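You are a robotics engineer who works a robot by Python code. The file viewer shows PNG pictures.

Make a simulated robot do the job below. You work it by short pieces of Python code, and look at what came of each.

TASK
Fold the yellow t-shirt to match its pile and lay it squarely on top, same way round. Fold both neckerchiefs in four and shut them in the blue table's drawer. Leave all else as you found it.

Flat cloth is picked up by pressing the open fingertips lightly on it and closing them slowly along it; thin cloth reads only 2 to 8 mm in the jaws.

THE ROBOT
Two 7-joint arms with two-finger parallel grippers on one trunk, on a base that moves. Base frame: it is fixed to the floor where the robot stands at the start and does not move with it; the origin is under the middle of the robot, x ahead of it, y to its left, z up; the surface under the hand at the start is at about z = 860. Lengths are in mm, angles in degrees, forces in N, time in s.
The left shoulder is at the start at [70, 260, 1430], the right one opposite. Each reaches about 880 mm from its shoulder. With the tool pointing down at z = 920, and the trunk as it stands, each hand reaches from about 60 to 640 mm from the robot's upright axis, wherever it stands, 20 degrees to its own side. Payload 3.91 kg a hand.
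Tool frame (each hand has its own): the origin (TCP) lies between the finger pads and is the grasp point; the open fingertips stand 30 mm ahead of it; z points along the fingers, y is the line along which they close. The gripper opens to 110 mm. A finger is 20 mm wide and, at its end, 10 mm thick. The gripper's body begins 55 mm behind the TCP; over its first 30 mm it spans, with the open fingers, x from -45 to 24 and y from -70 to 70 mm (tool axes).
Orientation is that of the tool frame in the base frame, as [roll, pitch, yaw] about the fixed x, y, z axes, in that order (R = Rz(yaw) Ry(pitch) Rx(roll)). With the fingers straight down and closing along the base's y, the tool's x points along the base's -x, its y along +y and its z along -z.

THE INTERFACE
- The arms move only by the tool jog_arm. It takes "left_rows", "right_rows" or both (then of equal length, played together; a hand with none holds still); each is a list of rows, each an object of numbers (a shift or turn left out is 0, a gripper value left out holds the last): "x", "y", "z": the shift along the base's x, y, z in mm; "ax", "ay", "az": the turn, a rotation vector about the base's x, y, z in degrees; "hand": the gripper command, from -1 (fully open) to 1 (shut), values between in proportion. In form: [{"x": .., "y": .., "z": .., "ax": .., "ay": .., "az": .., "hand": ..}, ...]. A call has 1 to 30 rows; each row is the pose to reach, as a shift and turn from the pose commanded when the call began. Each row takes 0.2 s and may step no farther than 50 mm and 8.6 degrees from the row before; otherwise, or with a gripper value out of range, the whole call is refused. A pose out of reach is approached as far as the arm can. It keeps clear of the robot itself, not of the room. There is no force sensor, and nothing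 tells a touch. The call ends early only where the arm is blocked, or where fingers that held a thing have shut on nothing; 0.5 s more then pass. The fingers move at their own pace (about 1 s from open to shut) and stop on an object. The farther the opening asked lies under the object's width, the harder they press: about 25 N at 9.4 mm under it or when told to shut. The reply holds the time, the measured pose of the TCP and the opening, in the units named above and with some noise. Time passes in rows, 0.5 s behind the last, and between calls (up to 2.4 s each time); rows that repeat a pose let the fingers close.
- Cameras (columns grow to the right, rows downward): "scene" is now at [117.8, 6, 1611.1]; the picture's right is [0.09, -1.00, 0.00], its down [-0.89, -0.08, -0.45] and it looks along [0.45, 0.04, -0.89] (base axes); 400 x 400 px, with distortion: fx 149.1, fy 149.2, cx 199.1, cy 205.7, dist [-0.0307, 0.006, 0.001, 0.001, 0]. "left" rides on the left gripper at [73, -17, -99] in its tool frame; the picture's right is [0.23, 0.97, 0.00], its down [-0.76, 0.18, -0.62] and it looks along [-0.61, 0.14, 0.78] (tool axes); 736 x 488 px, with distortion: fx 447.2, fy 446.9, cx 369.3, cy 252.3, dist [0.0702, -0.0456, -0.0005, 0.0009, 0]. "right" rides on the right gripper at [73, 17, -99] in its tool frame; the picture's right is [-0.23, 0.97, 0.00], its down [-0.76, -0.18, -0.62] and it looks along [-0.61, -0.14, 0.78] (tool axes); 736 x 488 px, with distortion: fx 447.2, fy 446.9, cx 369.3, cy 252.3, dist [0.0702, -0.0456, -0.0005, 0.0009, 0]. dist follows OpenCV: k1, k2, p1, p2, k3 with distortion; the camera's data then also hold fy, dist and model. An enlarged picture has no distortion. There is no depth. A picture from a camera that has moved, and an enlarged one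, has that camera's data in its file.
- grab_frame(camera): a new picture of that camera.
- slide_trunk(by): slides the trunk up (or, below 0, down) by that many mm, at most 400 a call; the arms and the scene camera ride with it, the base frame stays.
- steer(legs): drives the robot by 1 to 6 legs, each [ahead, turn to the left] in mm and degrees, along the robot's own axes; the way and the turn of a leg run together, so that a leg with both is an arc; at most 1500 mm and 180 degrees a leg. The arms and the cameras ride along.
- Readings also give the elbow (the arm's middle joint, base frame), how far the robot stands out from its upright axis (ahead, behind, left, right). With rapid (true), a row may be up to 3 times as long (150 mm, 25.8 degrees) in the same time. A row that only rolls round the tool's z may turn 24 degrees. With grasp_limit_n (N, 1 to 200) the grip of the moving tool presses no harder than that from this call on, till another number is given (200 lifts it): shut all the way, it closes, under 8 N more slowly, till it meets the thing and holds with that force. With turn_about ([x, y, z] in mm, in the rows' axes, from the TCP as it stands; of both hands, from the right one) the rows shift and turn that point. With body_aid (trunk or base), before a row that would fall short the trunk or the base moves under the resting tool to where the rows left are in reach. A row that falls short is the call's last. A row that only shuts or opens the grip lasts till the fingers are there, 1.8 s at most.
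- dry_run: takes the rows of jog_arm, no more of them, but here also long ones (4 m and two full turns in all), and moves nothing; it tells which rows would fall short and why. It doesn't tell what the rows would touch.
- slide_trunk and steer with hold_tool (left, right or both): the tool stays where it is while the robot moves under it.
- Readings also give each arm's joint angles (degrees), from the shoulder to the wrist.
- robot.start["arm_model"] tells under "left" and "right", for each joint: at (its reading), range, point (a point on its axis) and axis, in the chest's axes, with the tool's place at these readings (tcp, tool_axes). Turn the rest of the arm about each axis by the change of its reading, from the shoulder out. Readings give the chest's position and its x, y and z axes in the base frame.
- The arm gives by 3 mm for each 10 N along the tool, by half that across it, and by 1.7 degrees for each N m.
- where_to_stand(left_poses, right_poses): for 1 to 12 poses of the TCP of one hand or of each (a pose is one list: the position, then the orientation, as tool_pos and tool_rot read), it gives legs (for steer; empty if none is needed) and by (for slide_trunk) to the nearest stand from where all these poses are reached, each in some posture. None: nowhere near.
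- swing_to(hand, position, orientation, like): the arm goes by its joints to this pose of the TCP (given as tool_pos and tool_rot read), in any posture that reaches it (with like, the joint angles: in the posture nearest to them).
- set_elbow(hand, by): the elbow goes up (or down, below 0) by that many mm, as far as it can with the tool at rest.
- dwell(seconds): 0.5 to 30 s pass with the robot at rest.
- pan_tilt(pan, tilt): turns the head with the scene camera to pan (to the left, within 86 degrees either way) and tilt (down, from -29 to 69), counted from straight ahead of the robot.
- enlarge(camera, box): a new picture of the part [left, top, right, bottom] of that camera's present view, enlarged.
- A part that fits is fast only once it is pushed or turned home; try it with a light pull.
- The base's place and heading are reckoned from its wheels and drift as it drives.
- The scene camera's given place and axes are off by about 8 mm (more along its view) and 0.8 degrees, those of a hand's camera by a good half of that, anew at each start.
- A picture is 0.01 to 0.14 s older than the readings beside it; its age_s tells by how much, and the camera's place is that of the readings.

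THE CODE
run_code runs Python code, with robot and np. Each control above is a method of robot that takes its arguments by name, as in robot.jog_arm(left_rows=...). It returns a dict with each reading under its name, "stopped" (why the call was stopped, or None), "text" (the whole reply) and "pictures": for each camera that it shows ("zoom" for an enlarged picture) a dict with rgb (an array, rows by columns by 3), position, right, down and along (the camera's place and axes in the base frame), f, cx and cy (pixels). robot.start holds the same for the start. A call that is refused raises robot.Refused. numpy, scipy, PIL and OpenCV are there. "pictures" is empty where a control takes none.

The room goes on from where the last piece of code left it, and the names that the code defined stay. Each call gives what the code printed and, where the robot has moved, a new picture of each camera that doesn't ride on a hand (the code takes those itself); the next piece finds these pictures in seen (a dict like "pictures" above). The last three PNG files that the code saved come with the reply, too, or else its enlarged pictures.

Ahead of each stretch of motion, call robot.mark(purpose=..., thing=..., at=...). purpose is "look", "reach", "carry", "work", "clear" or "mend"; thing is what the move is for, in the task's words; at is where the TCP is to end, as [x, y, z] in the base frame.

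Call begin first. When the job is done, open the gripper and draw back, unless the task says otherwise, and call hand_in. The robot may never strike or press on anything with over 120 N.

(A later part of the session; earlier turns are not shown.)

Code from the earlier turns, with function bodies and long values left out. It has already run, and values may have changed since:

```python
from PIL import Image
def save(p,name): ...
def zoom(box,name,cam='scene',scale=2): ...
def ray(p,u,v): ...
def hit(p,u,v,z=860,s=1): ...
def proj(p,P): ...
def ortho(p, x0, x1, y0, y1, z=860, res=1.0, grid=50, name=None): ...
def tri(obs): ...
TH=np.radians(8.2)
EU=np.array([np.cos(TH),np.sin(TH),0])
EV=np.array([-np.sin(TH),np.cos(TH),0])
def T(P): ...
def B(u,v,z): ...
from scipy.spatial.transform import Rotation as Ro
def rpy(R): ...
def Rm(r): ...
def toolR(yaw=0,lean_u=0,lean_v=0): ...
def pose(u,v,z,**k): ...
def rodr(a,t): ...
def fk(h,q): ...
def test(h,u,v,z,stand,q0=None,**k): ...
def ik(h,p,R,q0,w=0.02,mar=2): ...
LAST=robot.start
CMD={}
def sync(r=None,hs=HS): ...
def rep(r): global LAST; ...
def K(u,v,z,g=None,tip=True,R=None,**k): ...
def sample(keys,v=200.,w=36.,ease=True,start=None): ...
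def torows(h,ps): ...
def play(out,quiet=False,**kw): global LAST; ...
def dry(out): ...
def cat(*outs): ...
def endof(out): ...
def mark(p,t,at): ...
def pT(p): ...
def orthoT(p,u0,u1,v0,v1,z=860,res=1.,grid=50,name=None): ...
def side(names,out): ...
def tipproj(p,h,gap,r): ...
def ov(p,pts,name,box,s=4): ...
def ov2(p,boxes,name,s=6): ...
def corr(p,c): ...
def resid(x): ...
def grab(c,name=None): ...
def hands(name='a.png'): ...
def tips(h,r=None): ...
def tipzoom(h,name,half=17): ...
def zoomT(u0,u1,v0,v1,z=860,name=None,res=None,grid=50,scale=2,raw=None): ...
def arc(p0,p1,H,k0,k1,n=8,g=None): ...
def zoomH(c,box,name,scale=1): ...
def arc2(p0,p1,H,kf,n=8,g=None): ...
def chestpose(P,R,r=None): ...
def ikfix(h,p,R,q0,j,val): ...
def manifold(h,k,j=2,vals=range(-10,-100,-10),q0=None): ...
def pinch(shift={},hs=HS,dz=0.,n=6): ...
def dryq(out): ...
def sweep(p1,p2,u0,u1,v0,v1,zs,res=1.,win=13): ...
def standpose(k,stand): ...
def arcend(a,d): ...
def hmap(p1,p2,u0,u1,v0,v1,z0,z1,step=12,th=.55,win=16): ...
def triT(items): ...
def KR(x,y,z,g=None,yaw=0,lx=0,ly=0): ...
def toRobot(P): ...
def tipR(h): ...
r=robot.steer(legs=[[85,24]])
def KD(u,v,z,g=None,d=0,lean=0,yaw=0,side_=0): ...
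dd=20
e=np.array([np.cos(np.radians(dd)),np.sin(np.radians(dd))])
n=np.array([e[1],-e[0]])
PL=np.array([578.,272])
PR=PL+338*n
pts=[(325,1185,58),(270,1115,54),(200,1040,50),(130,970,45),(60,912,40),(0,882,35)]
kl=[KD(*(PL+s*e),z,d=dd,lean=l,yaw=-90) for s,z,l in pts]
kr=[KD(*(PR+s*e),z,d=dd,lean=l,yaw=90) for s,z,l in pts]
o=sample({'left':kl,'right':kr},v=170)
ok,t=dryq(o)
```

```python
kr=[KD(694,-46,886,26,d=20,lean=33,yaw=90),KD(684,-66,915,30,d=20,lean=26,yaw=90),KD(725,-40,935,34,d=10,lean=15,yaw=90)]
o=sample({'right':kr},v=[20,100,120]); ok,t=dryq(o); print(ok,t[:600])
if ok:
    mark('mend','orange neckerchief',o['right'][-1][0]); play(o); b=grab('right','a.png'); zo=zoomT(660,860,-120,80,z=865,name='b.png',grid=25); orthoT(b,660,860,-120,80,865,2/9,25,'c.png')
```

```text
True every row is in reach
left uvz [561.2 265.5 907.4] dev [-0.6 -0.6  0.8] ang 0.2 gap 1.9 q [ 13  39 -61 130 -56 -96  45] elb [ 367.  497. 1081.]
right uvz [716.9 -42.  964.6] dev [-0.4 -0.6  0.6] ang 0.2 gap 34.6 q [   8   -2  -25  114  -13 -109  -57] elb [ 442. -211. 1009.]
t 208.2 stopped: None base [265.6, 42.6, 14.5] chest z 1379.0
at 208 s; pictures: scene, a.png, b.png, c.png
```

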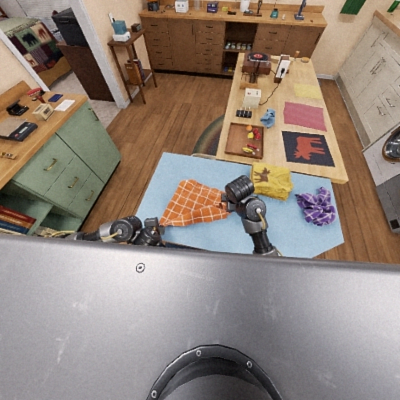

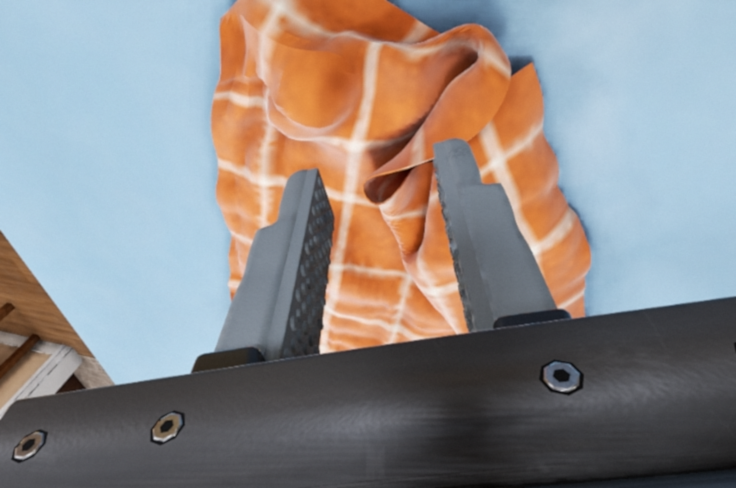

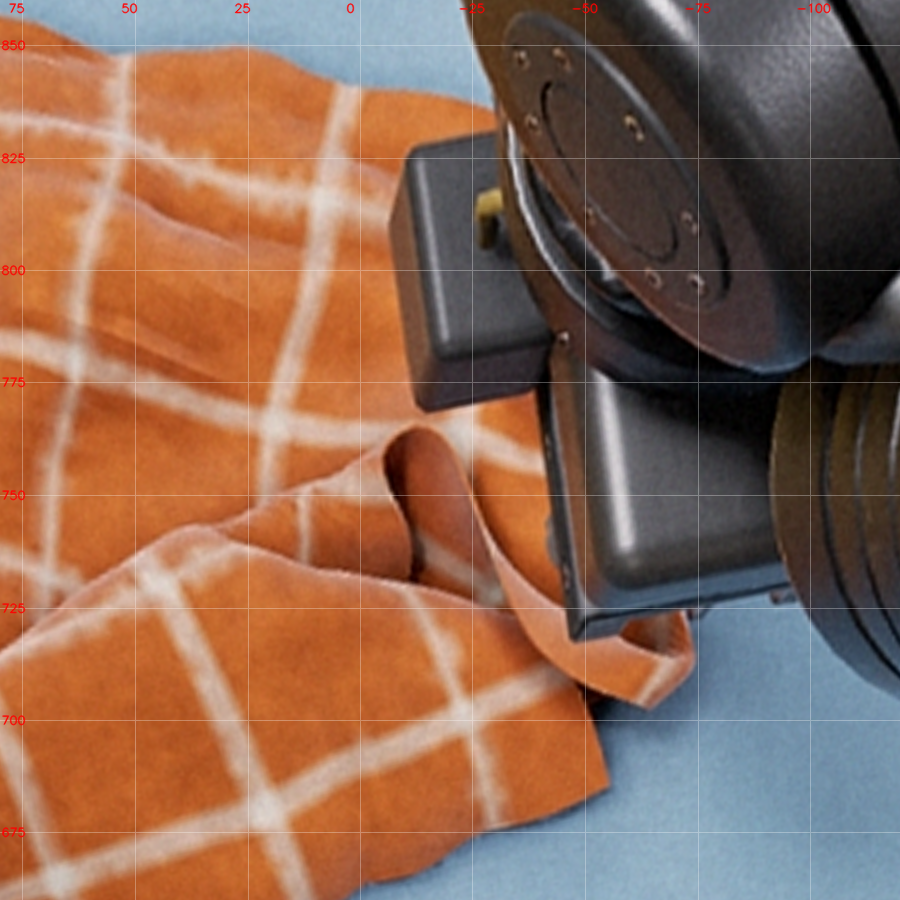

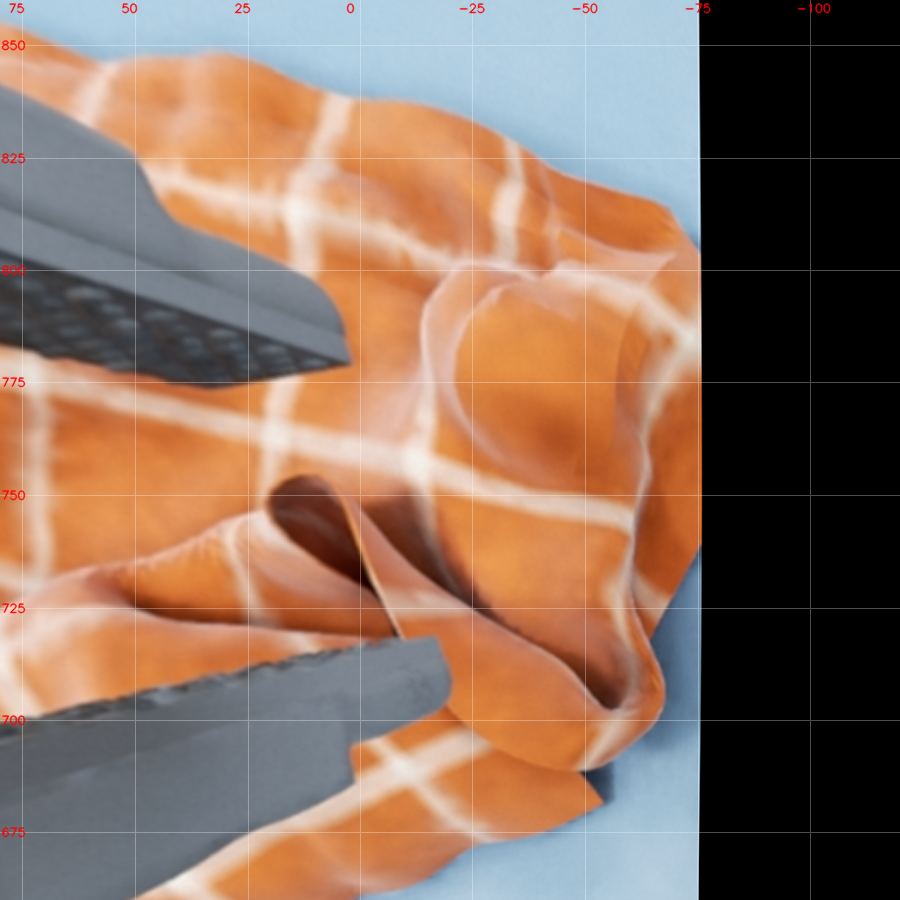

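```python
d2=22; e2=np.array([np.cos(np.radians(d2)),np.sin(np.radians(d2))]); E=np.array([677.,-39]); C=E+9*e2
for sd in (0,-8,8):
    kr=[KD(*(C-22*e2),900,28,d=d2,lean=9,yaw=90,side_=sd),KD(*(C-16*e2),870,28,d=d2,lean=5,yaw=90,side_=sd),KD(*C,866,28,d=d2,lean=2,yaw=90,side_=sd),KD(*C,858.8+abs(sd)*.17,28,d=d2,lean=2,yaw=90,side_=sd)]
    o=sample({'right':kr},v=[110,90,50,25]); ok,t=dryq(o); print(sd,ok,t[:600])
    if ok: break
if ok:
    mark('reach','orange neckerchief',o['right'][-1][0]); play(o); grab('right','b.png'); play(pinch({'right':(EU*e2[0]+EV*e2[1])*9},hs=['right'],n=6)); grab('right','c.png')
```

```text
0 True every row is in reach
left uvz [560.6 265.1 907.7] dev [-1.2 -1.   1.1] ang 0.2 gap 1.9 q [ 13  39 -61 130 -56 -96  45] elb [ 367.  497. 1081.]
right uvz [683.8 -36.8 890.9] dev [-0.5 -0.8  2.1] ang 0.4 gap 28.5 q [   4   -6  -21  103  -14 -107  -71] elb [ 418. -192. 1007.]
t 210.2 stopped: None base [265.6, 42.6, 14.5] chest z 1379.1
left uvz [560.5 265.3 907.7] dev [-1.4 -0.8  1.1] ang 0.2 gap 1.9 q [ 13  39 -61 130 -56 -96  45] elb [ 367.  497. 1081.]
right uvz [691.2 -33.7 891.1] dev [-1.6 -1.1  2.3] ang 0.2 gap 4.8 q [   6   -6  -20  101  -14 -108  -72] elb [ 425. -186. 1009.]
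t 212.2 stopped: None base [265.6, 42.6, 14.5] chest z 1379.0
at 212 s; pictures: scene, b.png, c.png
```

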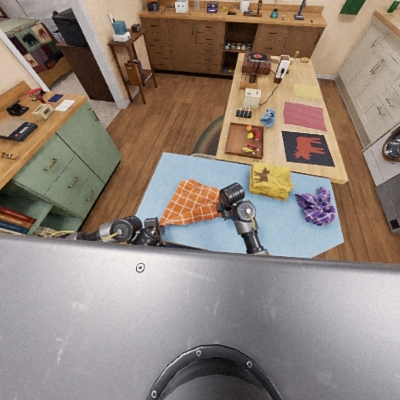

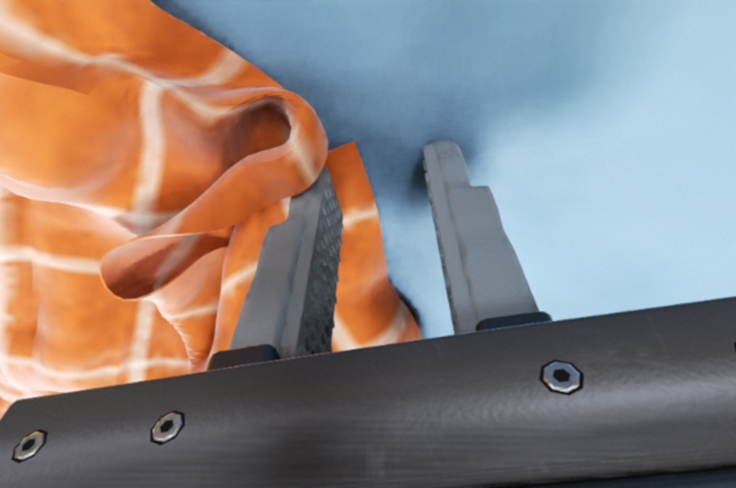

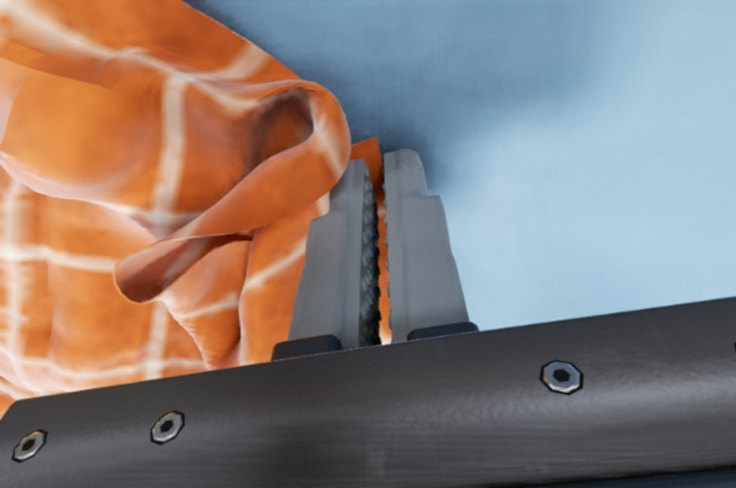

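```python
p,R,g=CMD['right']; E3=EU*e2[0]+EV*e2[1]
o=sample({'right':[(p-E3*45+[0,0,.6],R,0)]},v=60); ok,t=dryq(o); print(ok,t[:600])
if ok:
    mark('mend','orange neckerchief',o['right'][-1][0]); play(o); b=grab('right','c.png'); orthoT(b,600,800,-120,80,861,2/9,25,'b.png')
```

```text
True every row is in reach
left uvz [560.9 265.3 907.6] dev [-1.  -0.8  1. ] ang 0.2 gap 1.9 q [ 13  39 -61 130 -56 -96  45] elb [ 367.  497. 1081.]
right uvz [650.4 -50.3 891.1] dev [-0.6 -0.8  1.7] ang 0.3 gap 0.0 q [  -1   -5  -21  109  -14 -109  -71] elb [ 385. -204. 1002.]
t 213.6 stopped: None base [265.6, 42.6, 14.5] chest z 1379.0
at 214 s; pictures: scene, c.png, b.png
```

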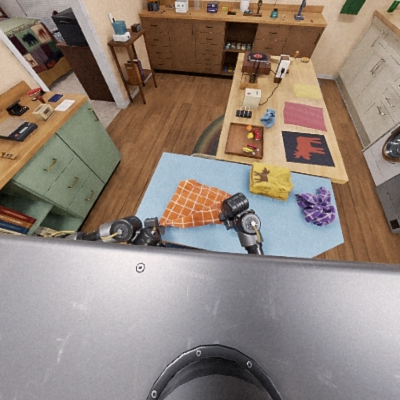

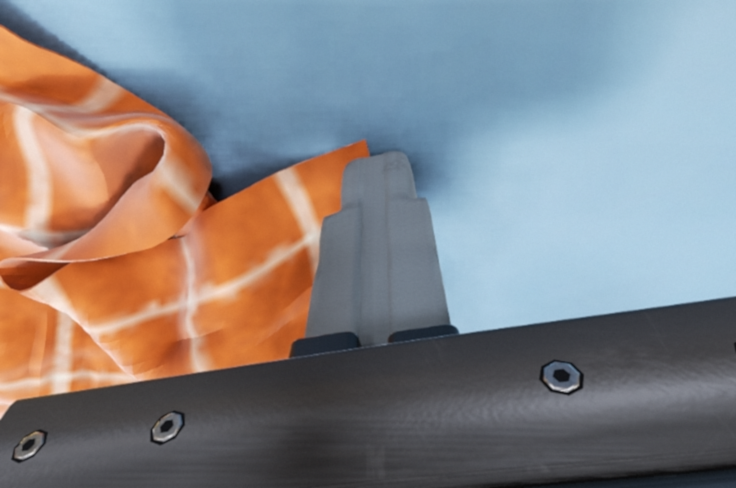

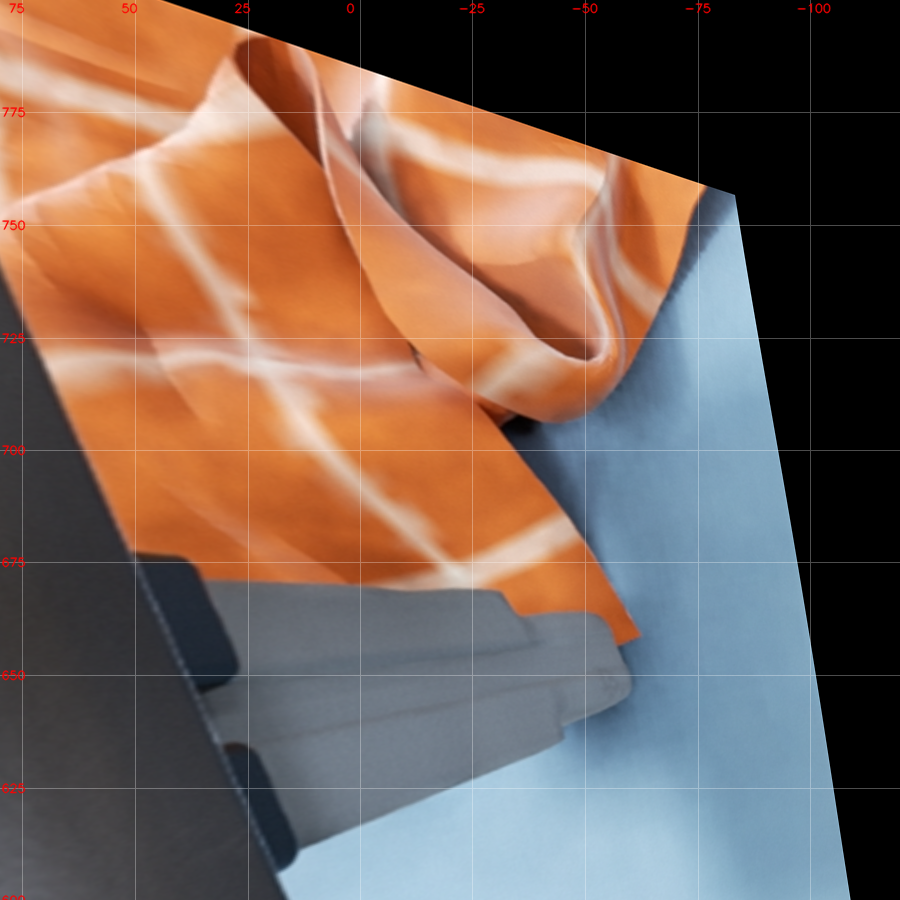

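```python
d2=20; e2=np.array([np.cos(np.radians(d2)),np.sin(np.radians(d2))]); E3=EU*e2[0]+EV*e2[1]; E=np.array([652.,-46]); C=E+13*e2
kr=[KD(652,-49,872,8,d=d2,lean=2,yaw=90),KD(*C,874,34,d=d2,lean=2,yaw=90),KD(*C,865,34,d=d2,lean=2,yaw=90),KD(*C,858.8,34,d=d2,lean=2,yaw=90)]
o=sample({'right':kr},v=[50,50,50,20]); ok,t=dryq(o); print(ok,t[:600])
if ok:
    mark('reach','orange neckerchief',o['right'][-1][0]); play(o); grab('right','b.png'); play(pinch({'right':E3*10},hs=['right'],n=7)); grab('right','c.png')
```

```text
True every row is in reach
left uvz [560.9 265.2 907.7] dev [-1.  -0.9  1.1] ang 0.2 gap 1.9 q [ 13  39 -61 130 -56 -96  45] elb [ 367.  497. 1081.]
right uvz [662.8 -43.1 890.9] dev [-0.4 -1.2  2.1] ang 0.1 gap 33.6 q [   2   -5  -22  107  -14 -108  -69] elb [ 399. -199. 1004.]
t 215.3 stopped: None base [265.6, 42.6, 14.5] chest z 1379.1
left uvz [560.7 265.1 907.7] dev [-1.1 -1.   1.1] ang 0.2 gap 1.9 q [ 13  39 -61 130 -56 -96  45] elb [ 367.  497. 1081.]
right uvz [671.8 -39.4 891.1] dev [-0.8 -0.9  2.3] ang 0.3 gap 1.9 q [   3   -5  -22  105  -14 -108  -68] elb [ 408. -196. 1005.]
t 217.7 stopped: None base [265.6, 42.6, 14.5] chest z 1378.9
at 218 s; pictures: scene, b.png, c.png
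```

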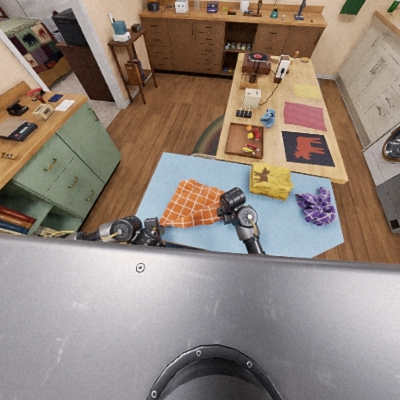

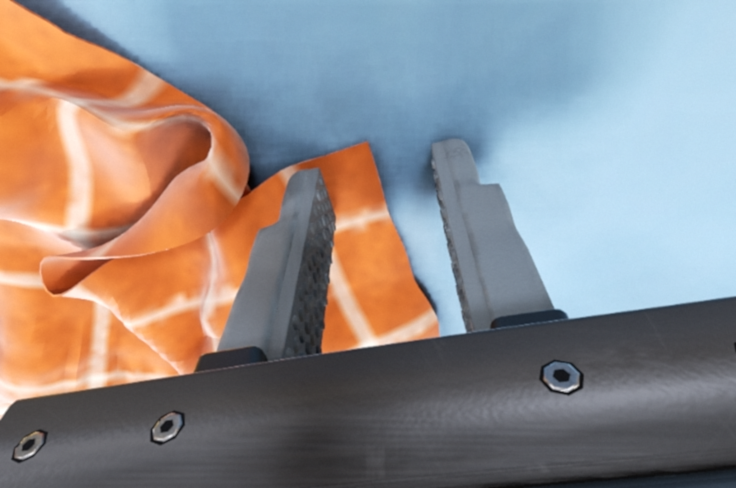

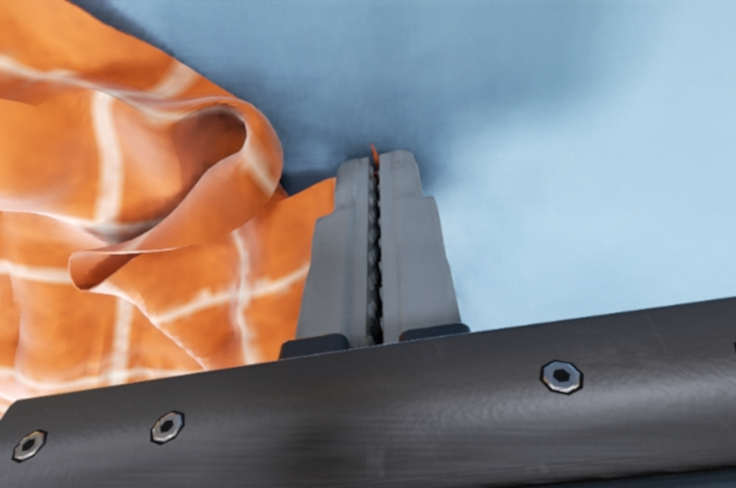

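```python
print(tipR('left'),tipR('right'))
kl=[KR(375,228,935,yaw=-82,lx=36),KR(450,215,1040,yaw=-87,lx=48),KR(530,210,1150,yaw=-90,lx=58),KR(570,208,1250,yaw=-90,lx=68)]
kr=[KR(410,-97,925,yaw=98,lx=20),KR(455,-112,1040,yaw=93,lx=44),KR(530,-121,1150,yaw=90,lx=58),KR(570,-124,1250,yaw=90,lx=68)]
o=sample({'left':kl,'right':kr},v=170); ok,t=dryq(o); print(ok,t[:600])
tp=lambda o,h:np.array([p+30*R[:,2] for p,R,g in o[h]]); print(np.linalg.norm(tp(o,'left')-tp(o,'right'),axis=1))
if ok:
    mark('work','orange neckerchief',o['left'][-1][0]); play(o); hands('a.png'); z=zoom([120,90,290,260],'b.png'); Image.open('a.png').save('a.png')
```

```text
[336.6 232.2 882. ] [397.6 -86.6 858.8]
False right hand would fall short: row 6 (row 6: the arm would meet the robot's body; short by 9.0 mm and 2.0 degrees; another posture of the arm reaches the last pose; with body_aid the robot looks for a place from which the rows are in reach)
[326.2 327.3 327.3 326.8 326.7 326.8 327.  327.5 328.6 329.8 330.8 331.4 331.8 332.  332. ]
at 218 s; pictures: scene
```

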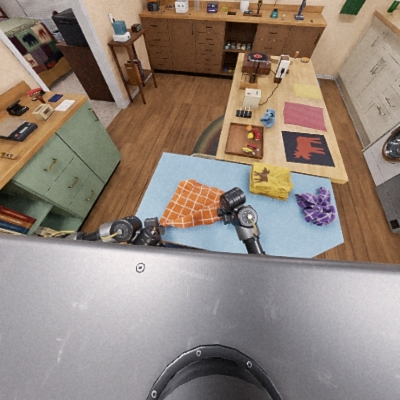

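```python
kl=[KR(385,228,935,yaw=-82,lx=36),KR(470,215,1040,yaw=-87,lx=48),KR(540,210,1150,yaw=-90,lx=58),KR(570,208,1250,yaw=-90,lx=68)]
kr=[KR(425,-97,920,yaw=98,lx=24),KR(480,-112,1035,yaw=93,lx=48),KR(540,-121,1150,yaw=90,lx=60),KR(570,-124,1250,yaw=90,lx=68)]
o=sample({'left':kl,'right':kr},v=170); ok,t=dryq(o); print(ok,t[:600]); print(np.linalg.norm(tp(o,'left')-tp(o,'right'),axis=1))
if ok:
    mark('work','orange neckerchief',o['left'][-1][0]); play(o); hands('a.png'); z=zoom([120,90,290,260],'b.png'); Image.open('a.png').save('a.png')
```

```text
False right hand would fall short: row 9, 12, 13, 14, 15 (row 9: the arm would meet the robot's body; short by 33.0 mm and 3.0 degrees; another posture of the arm reaches the last pose; with body_aid the robot looks for a place from which the rows are in reach)
[326.2 327.4 328.  327.8 327.4 327.  326.9 327.5 328.6 329.7 330.7 331.3 331.8 332.  332. ]
at 218 s; pictures: scene
```

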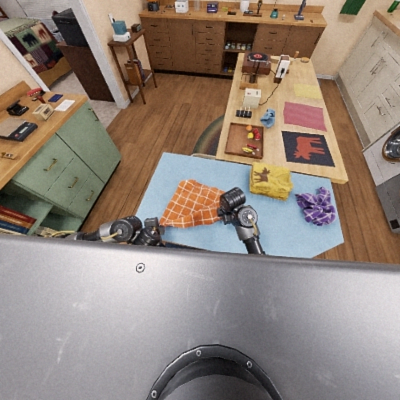

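```python
for x3,yc in [(610,30),(630,15),(650,0)]:
    kl=[KR(410,226,935,yaw=-82,lx=34),KR(510,205+yc/3,1035,yaw=-87,lx=42),KR(x3-30,175+yc,1145,yaw=-90,lx=53),KR(x3,166+yc,1245,yaw=-90,lx=64)]
    kr=[KR(450,-100,920,yaw=98,lx=20),KR(520,-123+yc/3,1030,yaw=93,lx=40),KR(x3-30,-156+yc,1145,yaw=90,lx=53),KR(x3,-166+yc,1245,yaw=90,lx=64)]
    o=sample({'left':kl,'right':kr},v=170); ok,t=dryq(o); print(x3,ok,t[:300]); print(np.linalg.norm(tp(o,'left')-tp(o,'right'),axis=1))
    if ok:
        X3,YC=x3,yc; mark('work','orange neckerchief',o['left'][-1][0]); play(o); hands('a.png'); z=zoom([120,80,290,250],'b.png'); Image.open('a.png').save('a.png'); break
```

```text
610 True every row is in reach
[326.4 328.  328.8 329.  328.8 328.3 328.1 328.5 329.4 330.4 331.  331.  331.4 331.9 332. ]
left uvz [ 826.1  261.9 1258.6] dev [-0.9 -1.2  0.4] ang 0.3 gap 1.9 q [ 34  12 -22 130  -5 -97 -60] elb [ 528.  365. 1086.]
right uvz [ 862.8  -67.6 1259.2] dev [-0.6 -0.7  1. ] ang 0.3 gap 1.9 q [  39   11  -29  127  -20 -101  -40] elb [ 627. -273. 1106.]
t 221.4 stopped: None base [265.6, 42.6, 14.5] chest z 1379.0
at 224 s; pictures: scene, t2.png, b.png, a.png
```

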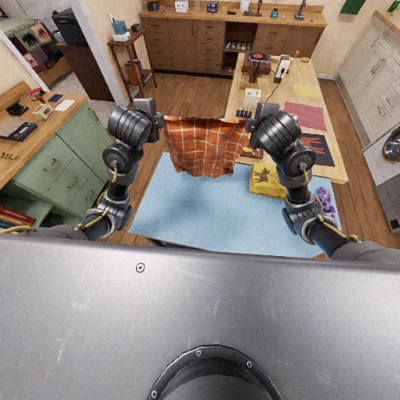

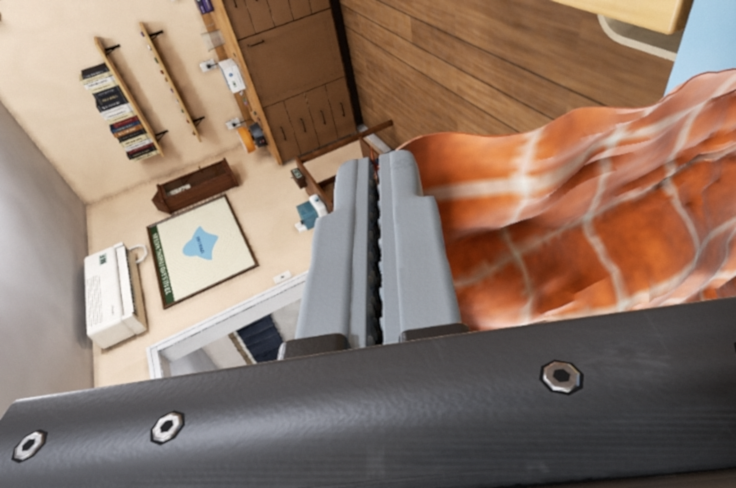

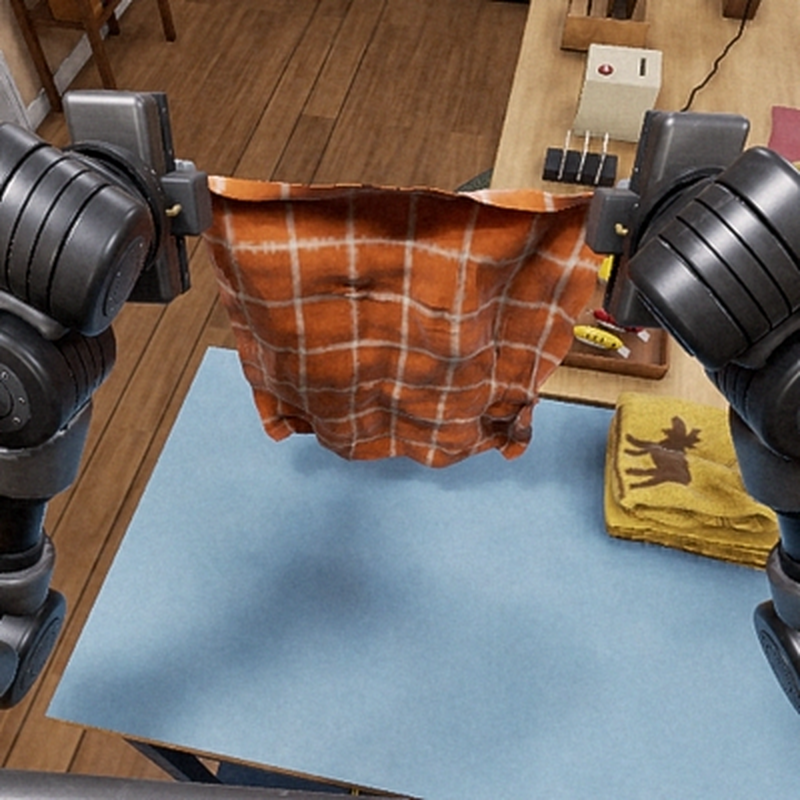

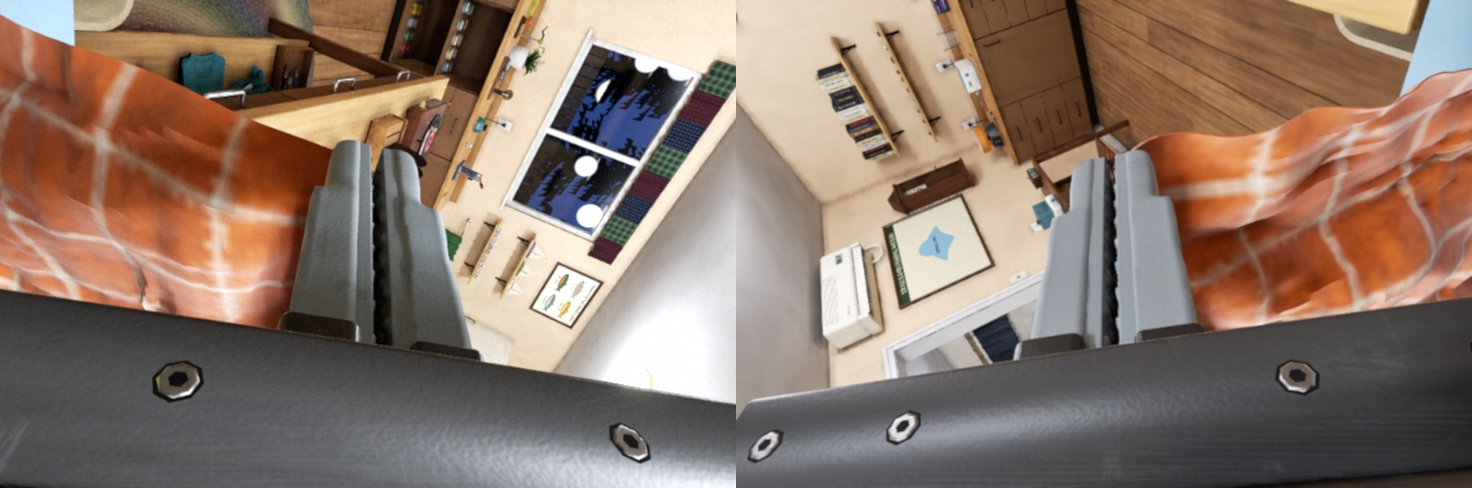

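```python
def pl(k): return [float(a) for a in list(k[0])+list(rpy(k[1]))]
for D in (380,520,700):
    r=robot.where_to_stand(left_poses=[pl(KR(330-D,200,900,yaw=-90,lx=30)),pl(KR(780-D,200,900,yaw=-90,lx=30))],right_poses=[pl(KR(330-D,-200,900,yaw=90,lx=30)),pl(KR(780-D,-200,900,yaw=90,lx=30))]); print(D,r['text'].replace('\n',' '))
```

```text
380 legs: [] by: 0.0
520 legs: [] by: 0.0
700 legs: [[-225.0, 0.0]] by: 0.0
at 224 s; pictures: scene
```

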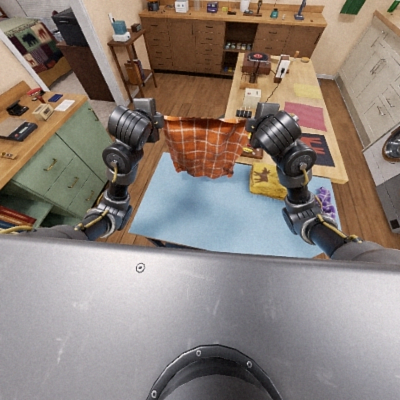

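```python
for D in (850,1000,1150,1300,1500):
    r=robot.where_to_stand(left_poses=[pl(KR(330-D,200,900,yaw=-90,lx=30)),pl(KR(780-D,200,900,yaw=-90,lx=30))],right_poses=[pl(KR(330-D,-200,900,yaw=90,lx=30)),pl(KR(780-D,-200,900,yaw=90,lx=30))]); print(D,r['text'].replace('\n',' '))
```

```text
850 legs: [[-375.0, 0.0]] by: 0.0
1000 legs: [[-525.0, 0.0]] by: 0.0
1150 legs: [[-675.0, 0.0]] by: 0.0
1300 legs: [[-825.0, 0.0]] by: 0.0
1500 legs: [[-975.0, 0.0]] by: 0.0
at 224 s; pictures: scene
```

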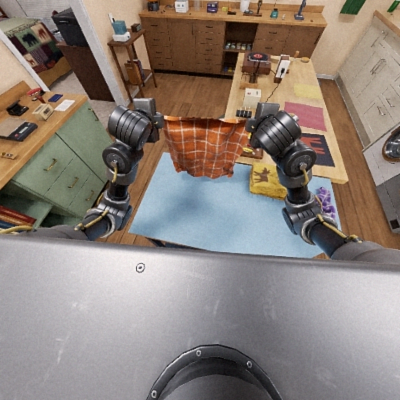

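```python
mark('work','orange neckerchief',B(950,106,940))
r=robot.steer(legs=[[-440,0]]); sync(r); rep(r)
if not r['stopped']:
    pts=[(612,1130,52),(622,1000,36),(690,915,24)]
    o=sample({'left':[KR(x,196,z,yaw=-90,lx=l) for x,z,l in pts],'right':[KR(x,-136,z,yaw=90,lx=l) for x,z,l in pts]},v=190); ok,t=dryq(o); print(ok,t[:300])
    if ok:
        play(o); z=zoom([130,130,280,280],'b.png')
```

```text
left uvz [ 392.1  208.5 1259.6] dev [0. 0. 0.] ang 0.0 gap 1.9 q [ 34  12 -21 130  -5 -98 -61] elb [  97.  312. 1086.]
right uvz [ 425.8 -121.7 1259.2] dev [0. 0. 0.] ang 0.0 gap 1.9 q [  39   11  -29  127  -20 -101  -40] elb [ 190. -325. 1105.]
t 227.3 stopped: None base [-162.1, -69.3, 14.3] chest z 1379.0
True every row is in reach
left uvz [485.5 221.3 942.1] dev [ 2.7 -0.1 -0.3] ang 0.2 gap 1.9 q [ 32   0 -10  72  -6 -80 -74] elb [ 101.  237. 1075.]
right uvz [ 520.7 -108.9  940.7] dev [ 2.6 -0.2 -1.7] ang 0.1 gap 1.9 q [ 36   0 -20  67 -19 -78 -52] elb [ 172. -261. 1091.]
t 231.5 stopped: None base [-162.2, -69.4, 14.4] chest z 1379.0
at 232 s; pictures: scene, b.png
```

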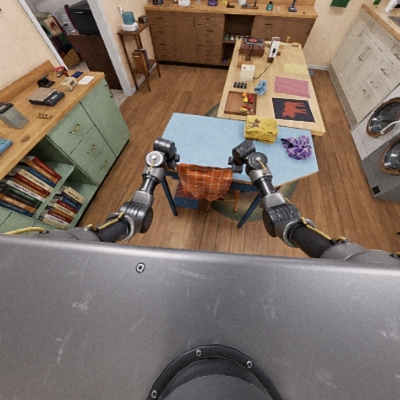

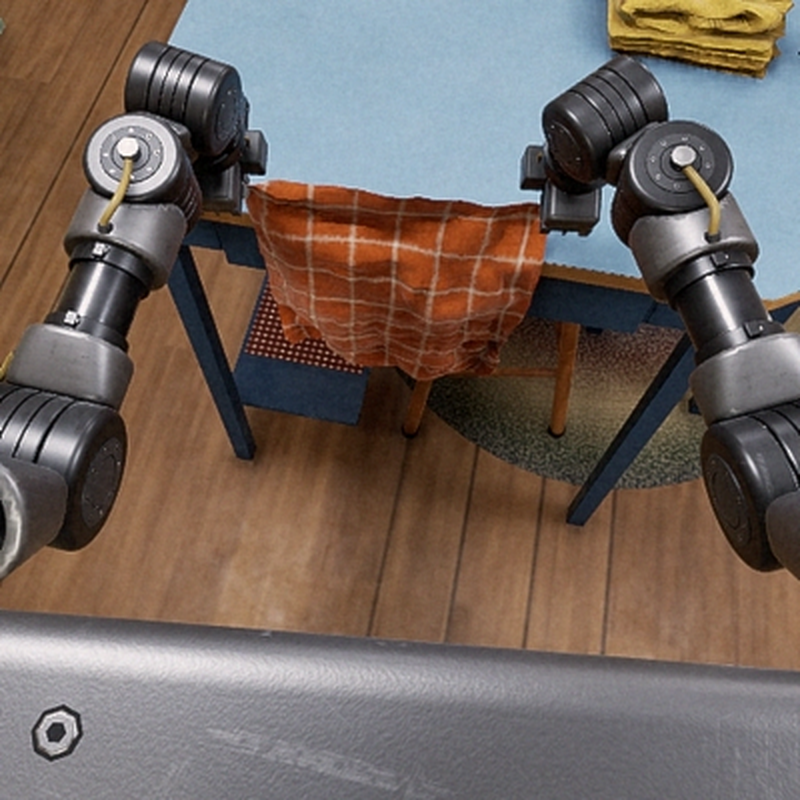

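```python
r=robot.steer(legs=[[425,0]]); sync(r); rep(r)
zo=zoomT(510,1030,-150,400,name='b.png',raw='c.png')
```

```text
left uvz [905.3 266.9 940.8] dev [0. 0. 0.] ang 0.0 gap 1.9 q [ 32   0  -9  72  -6 -80 -74] elb [ 520.  282. 1075.]
right uvz [941.2 -63.3 940.5] dev [0. 0. 0.] ang 0.0 gap 1.9 q [ 36   0 -20  67 -19 -78 -52] elb [ 592. -217. 1090.]
t 236.2 stopped: None base [248.3, 32.7, 14.2] chest z 1378.9
at 236 s; pictures: scene, b.png, c.png
```

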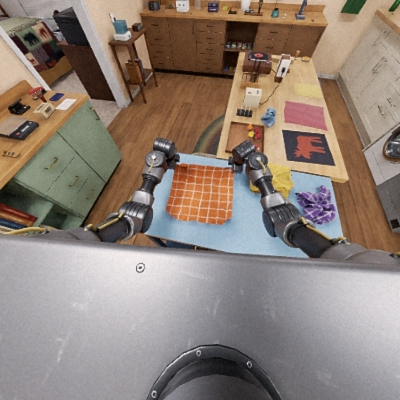

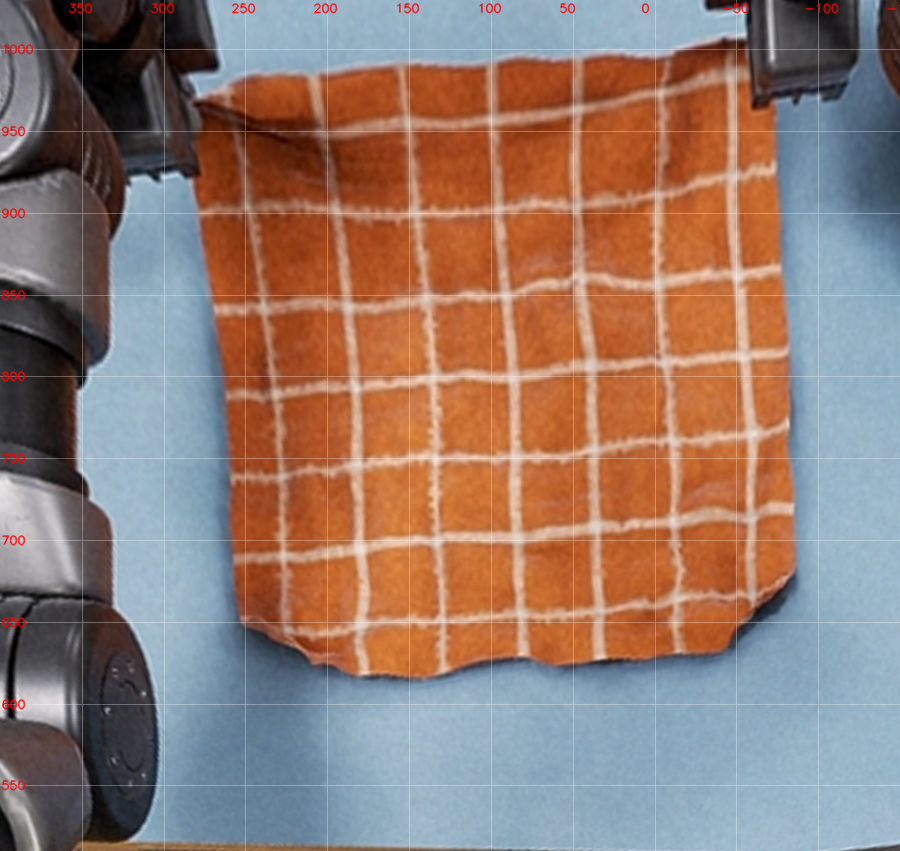

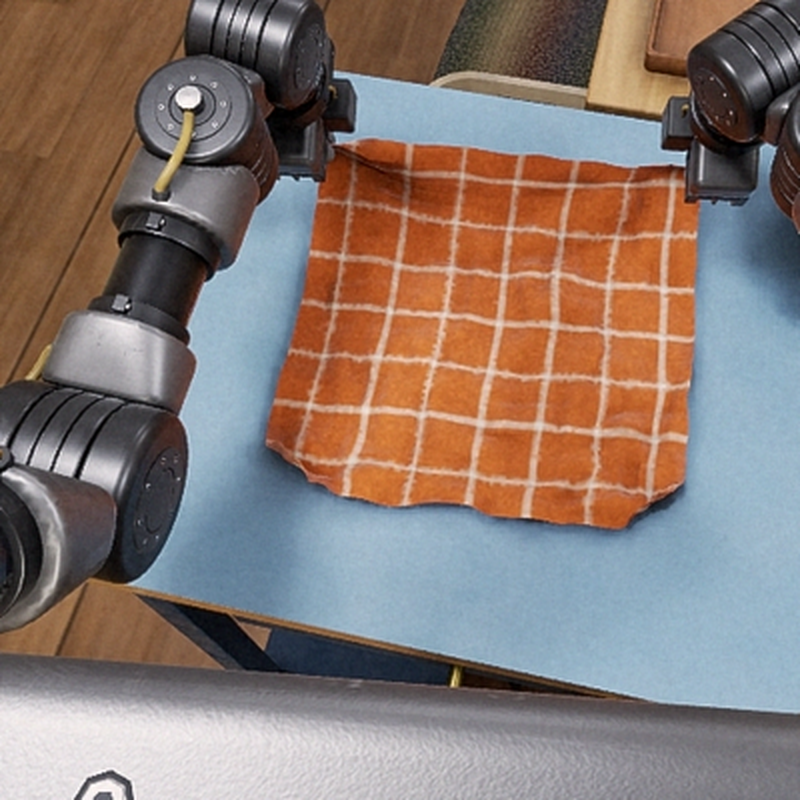

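```python
z1=zoomT(590,690,170,270,z=865,raw='a.png'); z2=zoomT(610,710,-110,-10,z=865,raw='b.png')
```

```text
at 236 s; pictures: a.png, b.png
```

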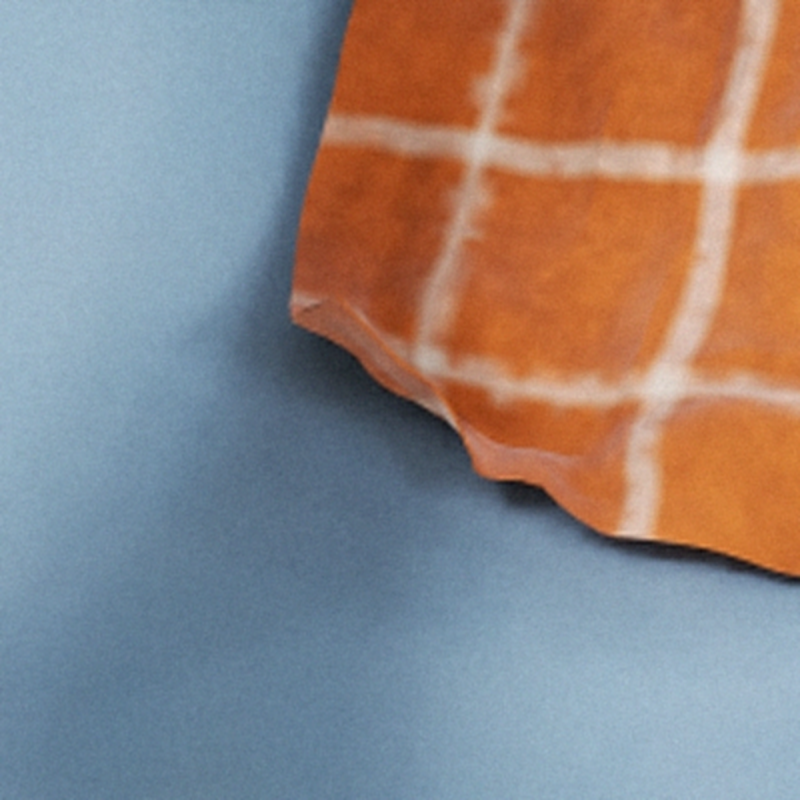

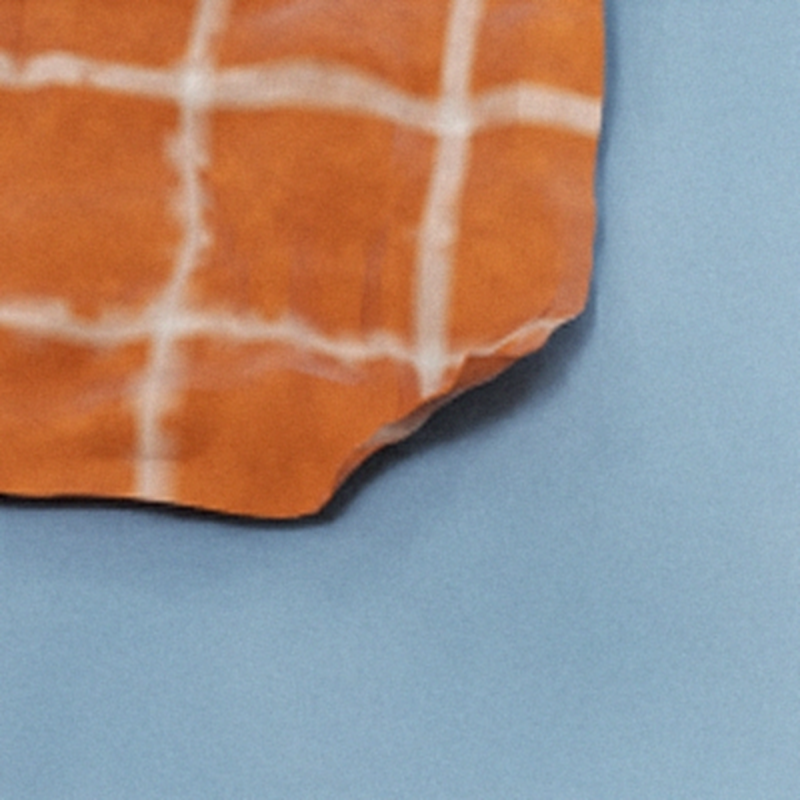

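```python
def tipT(h): return T(CMD[h][0]+30*CMD[h][1][:,2])
sync(); l0=tipT('left'); r0=tipT('right'); print(l0,r0)
l1=np.array([640.,247,878]); r1=np.array([655.,-83,877])
prof=[(.14,962,26),(.46,985,32),(.76,955,36),(.93,910,36),(1,None,35)]
kl=[KD(*(l0+(l1-l0)*f)[:2],z or l1[2],d=6-2*f,lean=l,yaw=-90) for f,z,l in prof]; kr=[KD(*(r0+(r1-r0)*f)[:2],(z+6) if z else r1[2],d=6-2*f,lean=l,yaw=90) for f,z,l in prof]
o=sample({'left':kl,'right':kr},v=[140,140,140,110,70]); ok,t=dryq(o); print(ok,t[:300]); print(np.linalg.norm(tp(o,'left')-tp(o,'right'),axis=1))
if ok:
    mark('work','orange neckerchief',o['left'][-1][0]); play(o); hands('a.png'); zo=zoomT(510,930,-150,330,name='b.png'); Image.open('a.png').save('a.png')
```

```text
[917.4 268.2 913.4] [953.3 -62.  913.1]
True every row is in reach
[332.1 332.  331.9 331.7 331.5 331.3 331.2 331.  330.8 330.7 330.6 330.6 330.5 330.4 330.4 330.3 330.3]
left uvz [622.2 245.7 903.5] dev [-0.6 -0.1  0.9] ang 0.2 gap 1.9 q [  43   44 -103  123    5  -76    2] elb [ 461.  527. 1161.]
right uvz [636.7 -83.4 903.2] dev [-1.1  0.8  1.6] ang 0.2 gap 1.9 q [ 26  28 -72 119 -45 -92  31] elb [ 523. -386. 1069.]
t 240.9 stopped: None base [248.3, 32.7, 14.2] chest z 1378.7
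at 241 s; pictures: scene, t2.png, b.png, a.png
```

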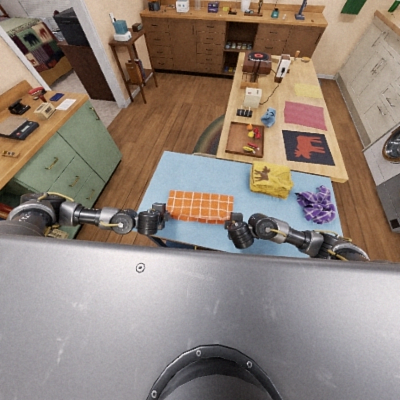

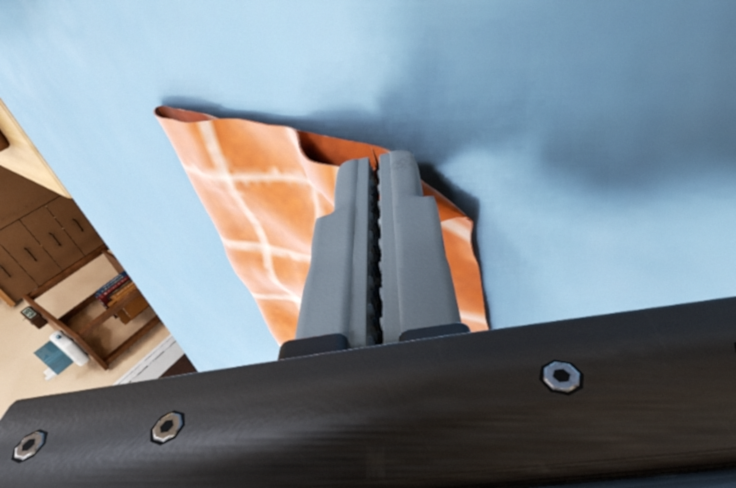

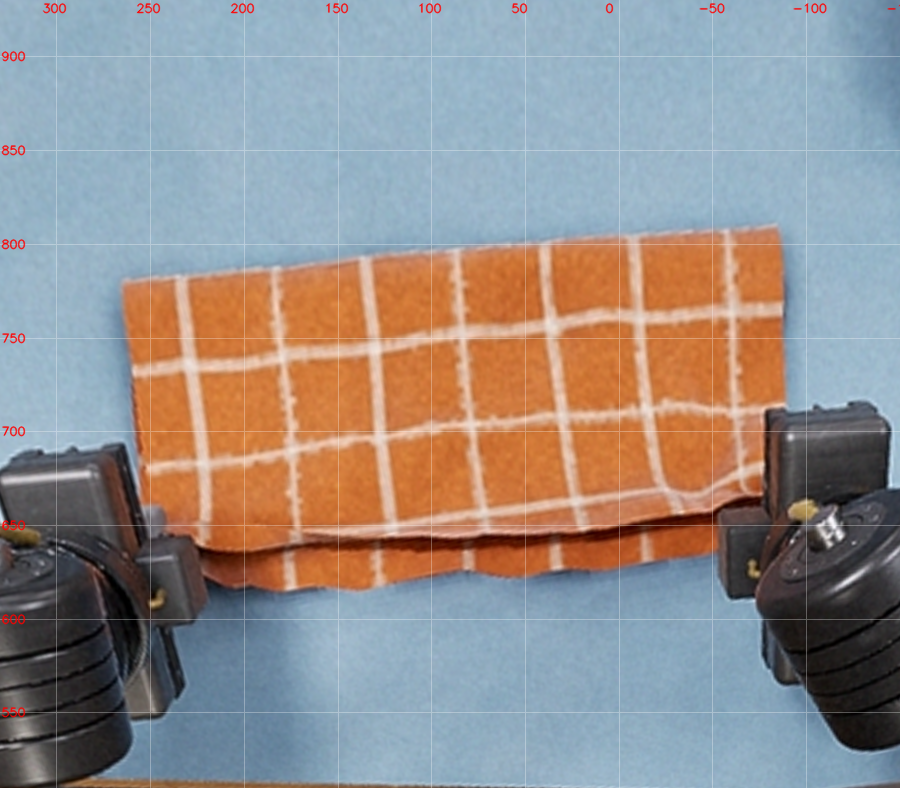

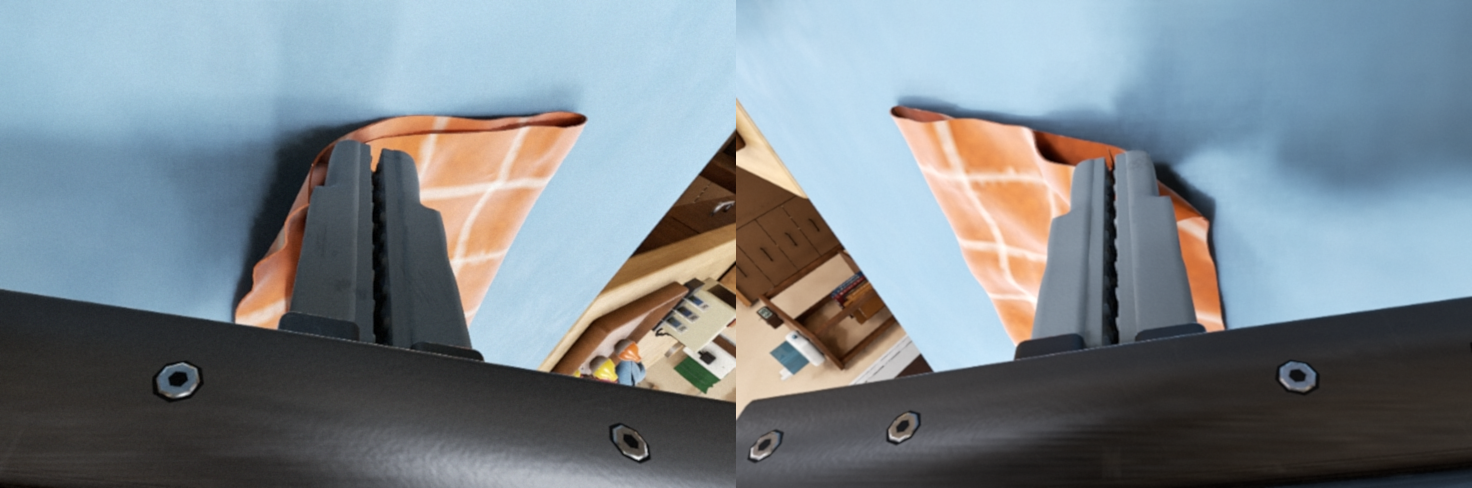

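```python
def rel(p1,yaw):
    u,v,z=p1
    return [KD(u-3,v,876,14,d=4,lean=28,yaw=yaw),KD(u-14,v,869,14,d=4,lean=14,yaw=yaw),KD(u-36,v,866,14,d=4,lean=8,yaw=yaw),KD(u-38,v,900,20,d=4,lean=13,yaw=yaw)]
kl=rel(l1,-90)+[KD(680,290,935,36,d=4,lean=16,yaw=-135)]; kr=rel(r1,90)+[KD(680,-130,950,36,d=4,lean=22,yaw=55)]
o=sample({'left':kl,'right':kr},v=[30,50,60,110,140],w=38); ok,t=dryq(o); print(ok,t[:400])
if ok:
    mark('clear','orange neckerchief',o['left'][-1][0]); play(o); hands('a.png'); zo=zoomT(510,930,-150,330,name='b.png'); Image.open('a.png').save('a.png')
```

```text
False right hand would fall short: row 8, 9, 10, 11, 12, 13 (row 8: the arm would meet the robot's body; short by 3.0 mm and 2.0 degrees; another posture of the arm reaches the last pose; with body_aid the robot looks for a place from which the rows are in reach)
at 241 s; pictures: scene
```

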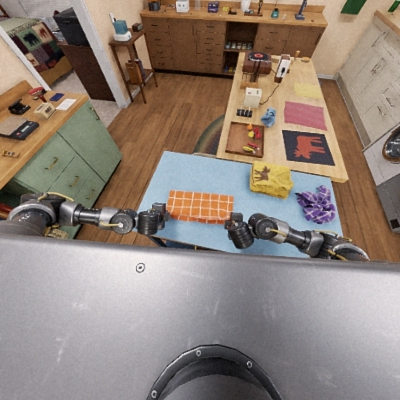

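```python
print(tipT('left'),tipT('right'))
```

```text
[640. 247. 878.] [655. -83. 877.]
at 241 s; pictures: none, as the robot has not moved
```

```python
z=zoomT(480,1080,-650,420,name='z.png',raw='raw.png')
a,b=hands('a.png')
rep(LAST)
```

```text
left uvz [622.2 245.7 903.5] dev [-0.6 -0.1  0.9] ang 0.2 gap 1.9 q [  43   44 -103  123    5  -76    2] elb [ 461.  527. 1161.]
right uvz [636.7 -83.4 903.2] dev [-1.1  0.8  1.6] ang 0.2 gap 1.9 q [ 26  28 -72 119 -45 -92  31] elb [ 523. -386. 1069.]
t 240.9 stopped: None base [248.3, 32.7, 14.2] chest z 1378.7
at 241 s; pictures: t1.png, t2.png, a.png
```

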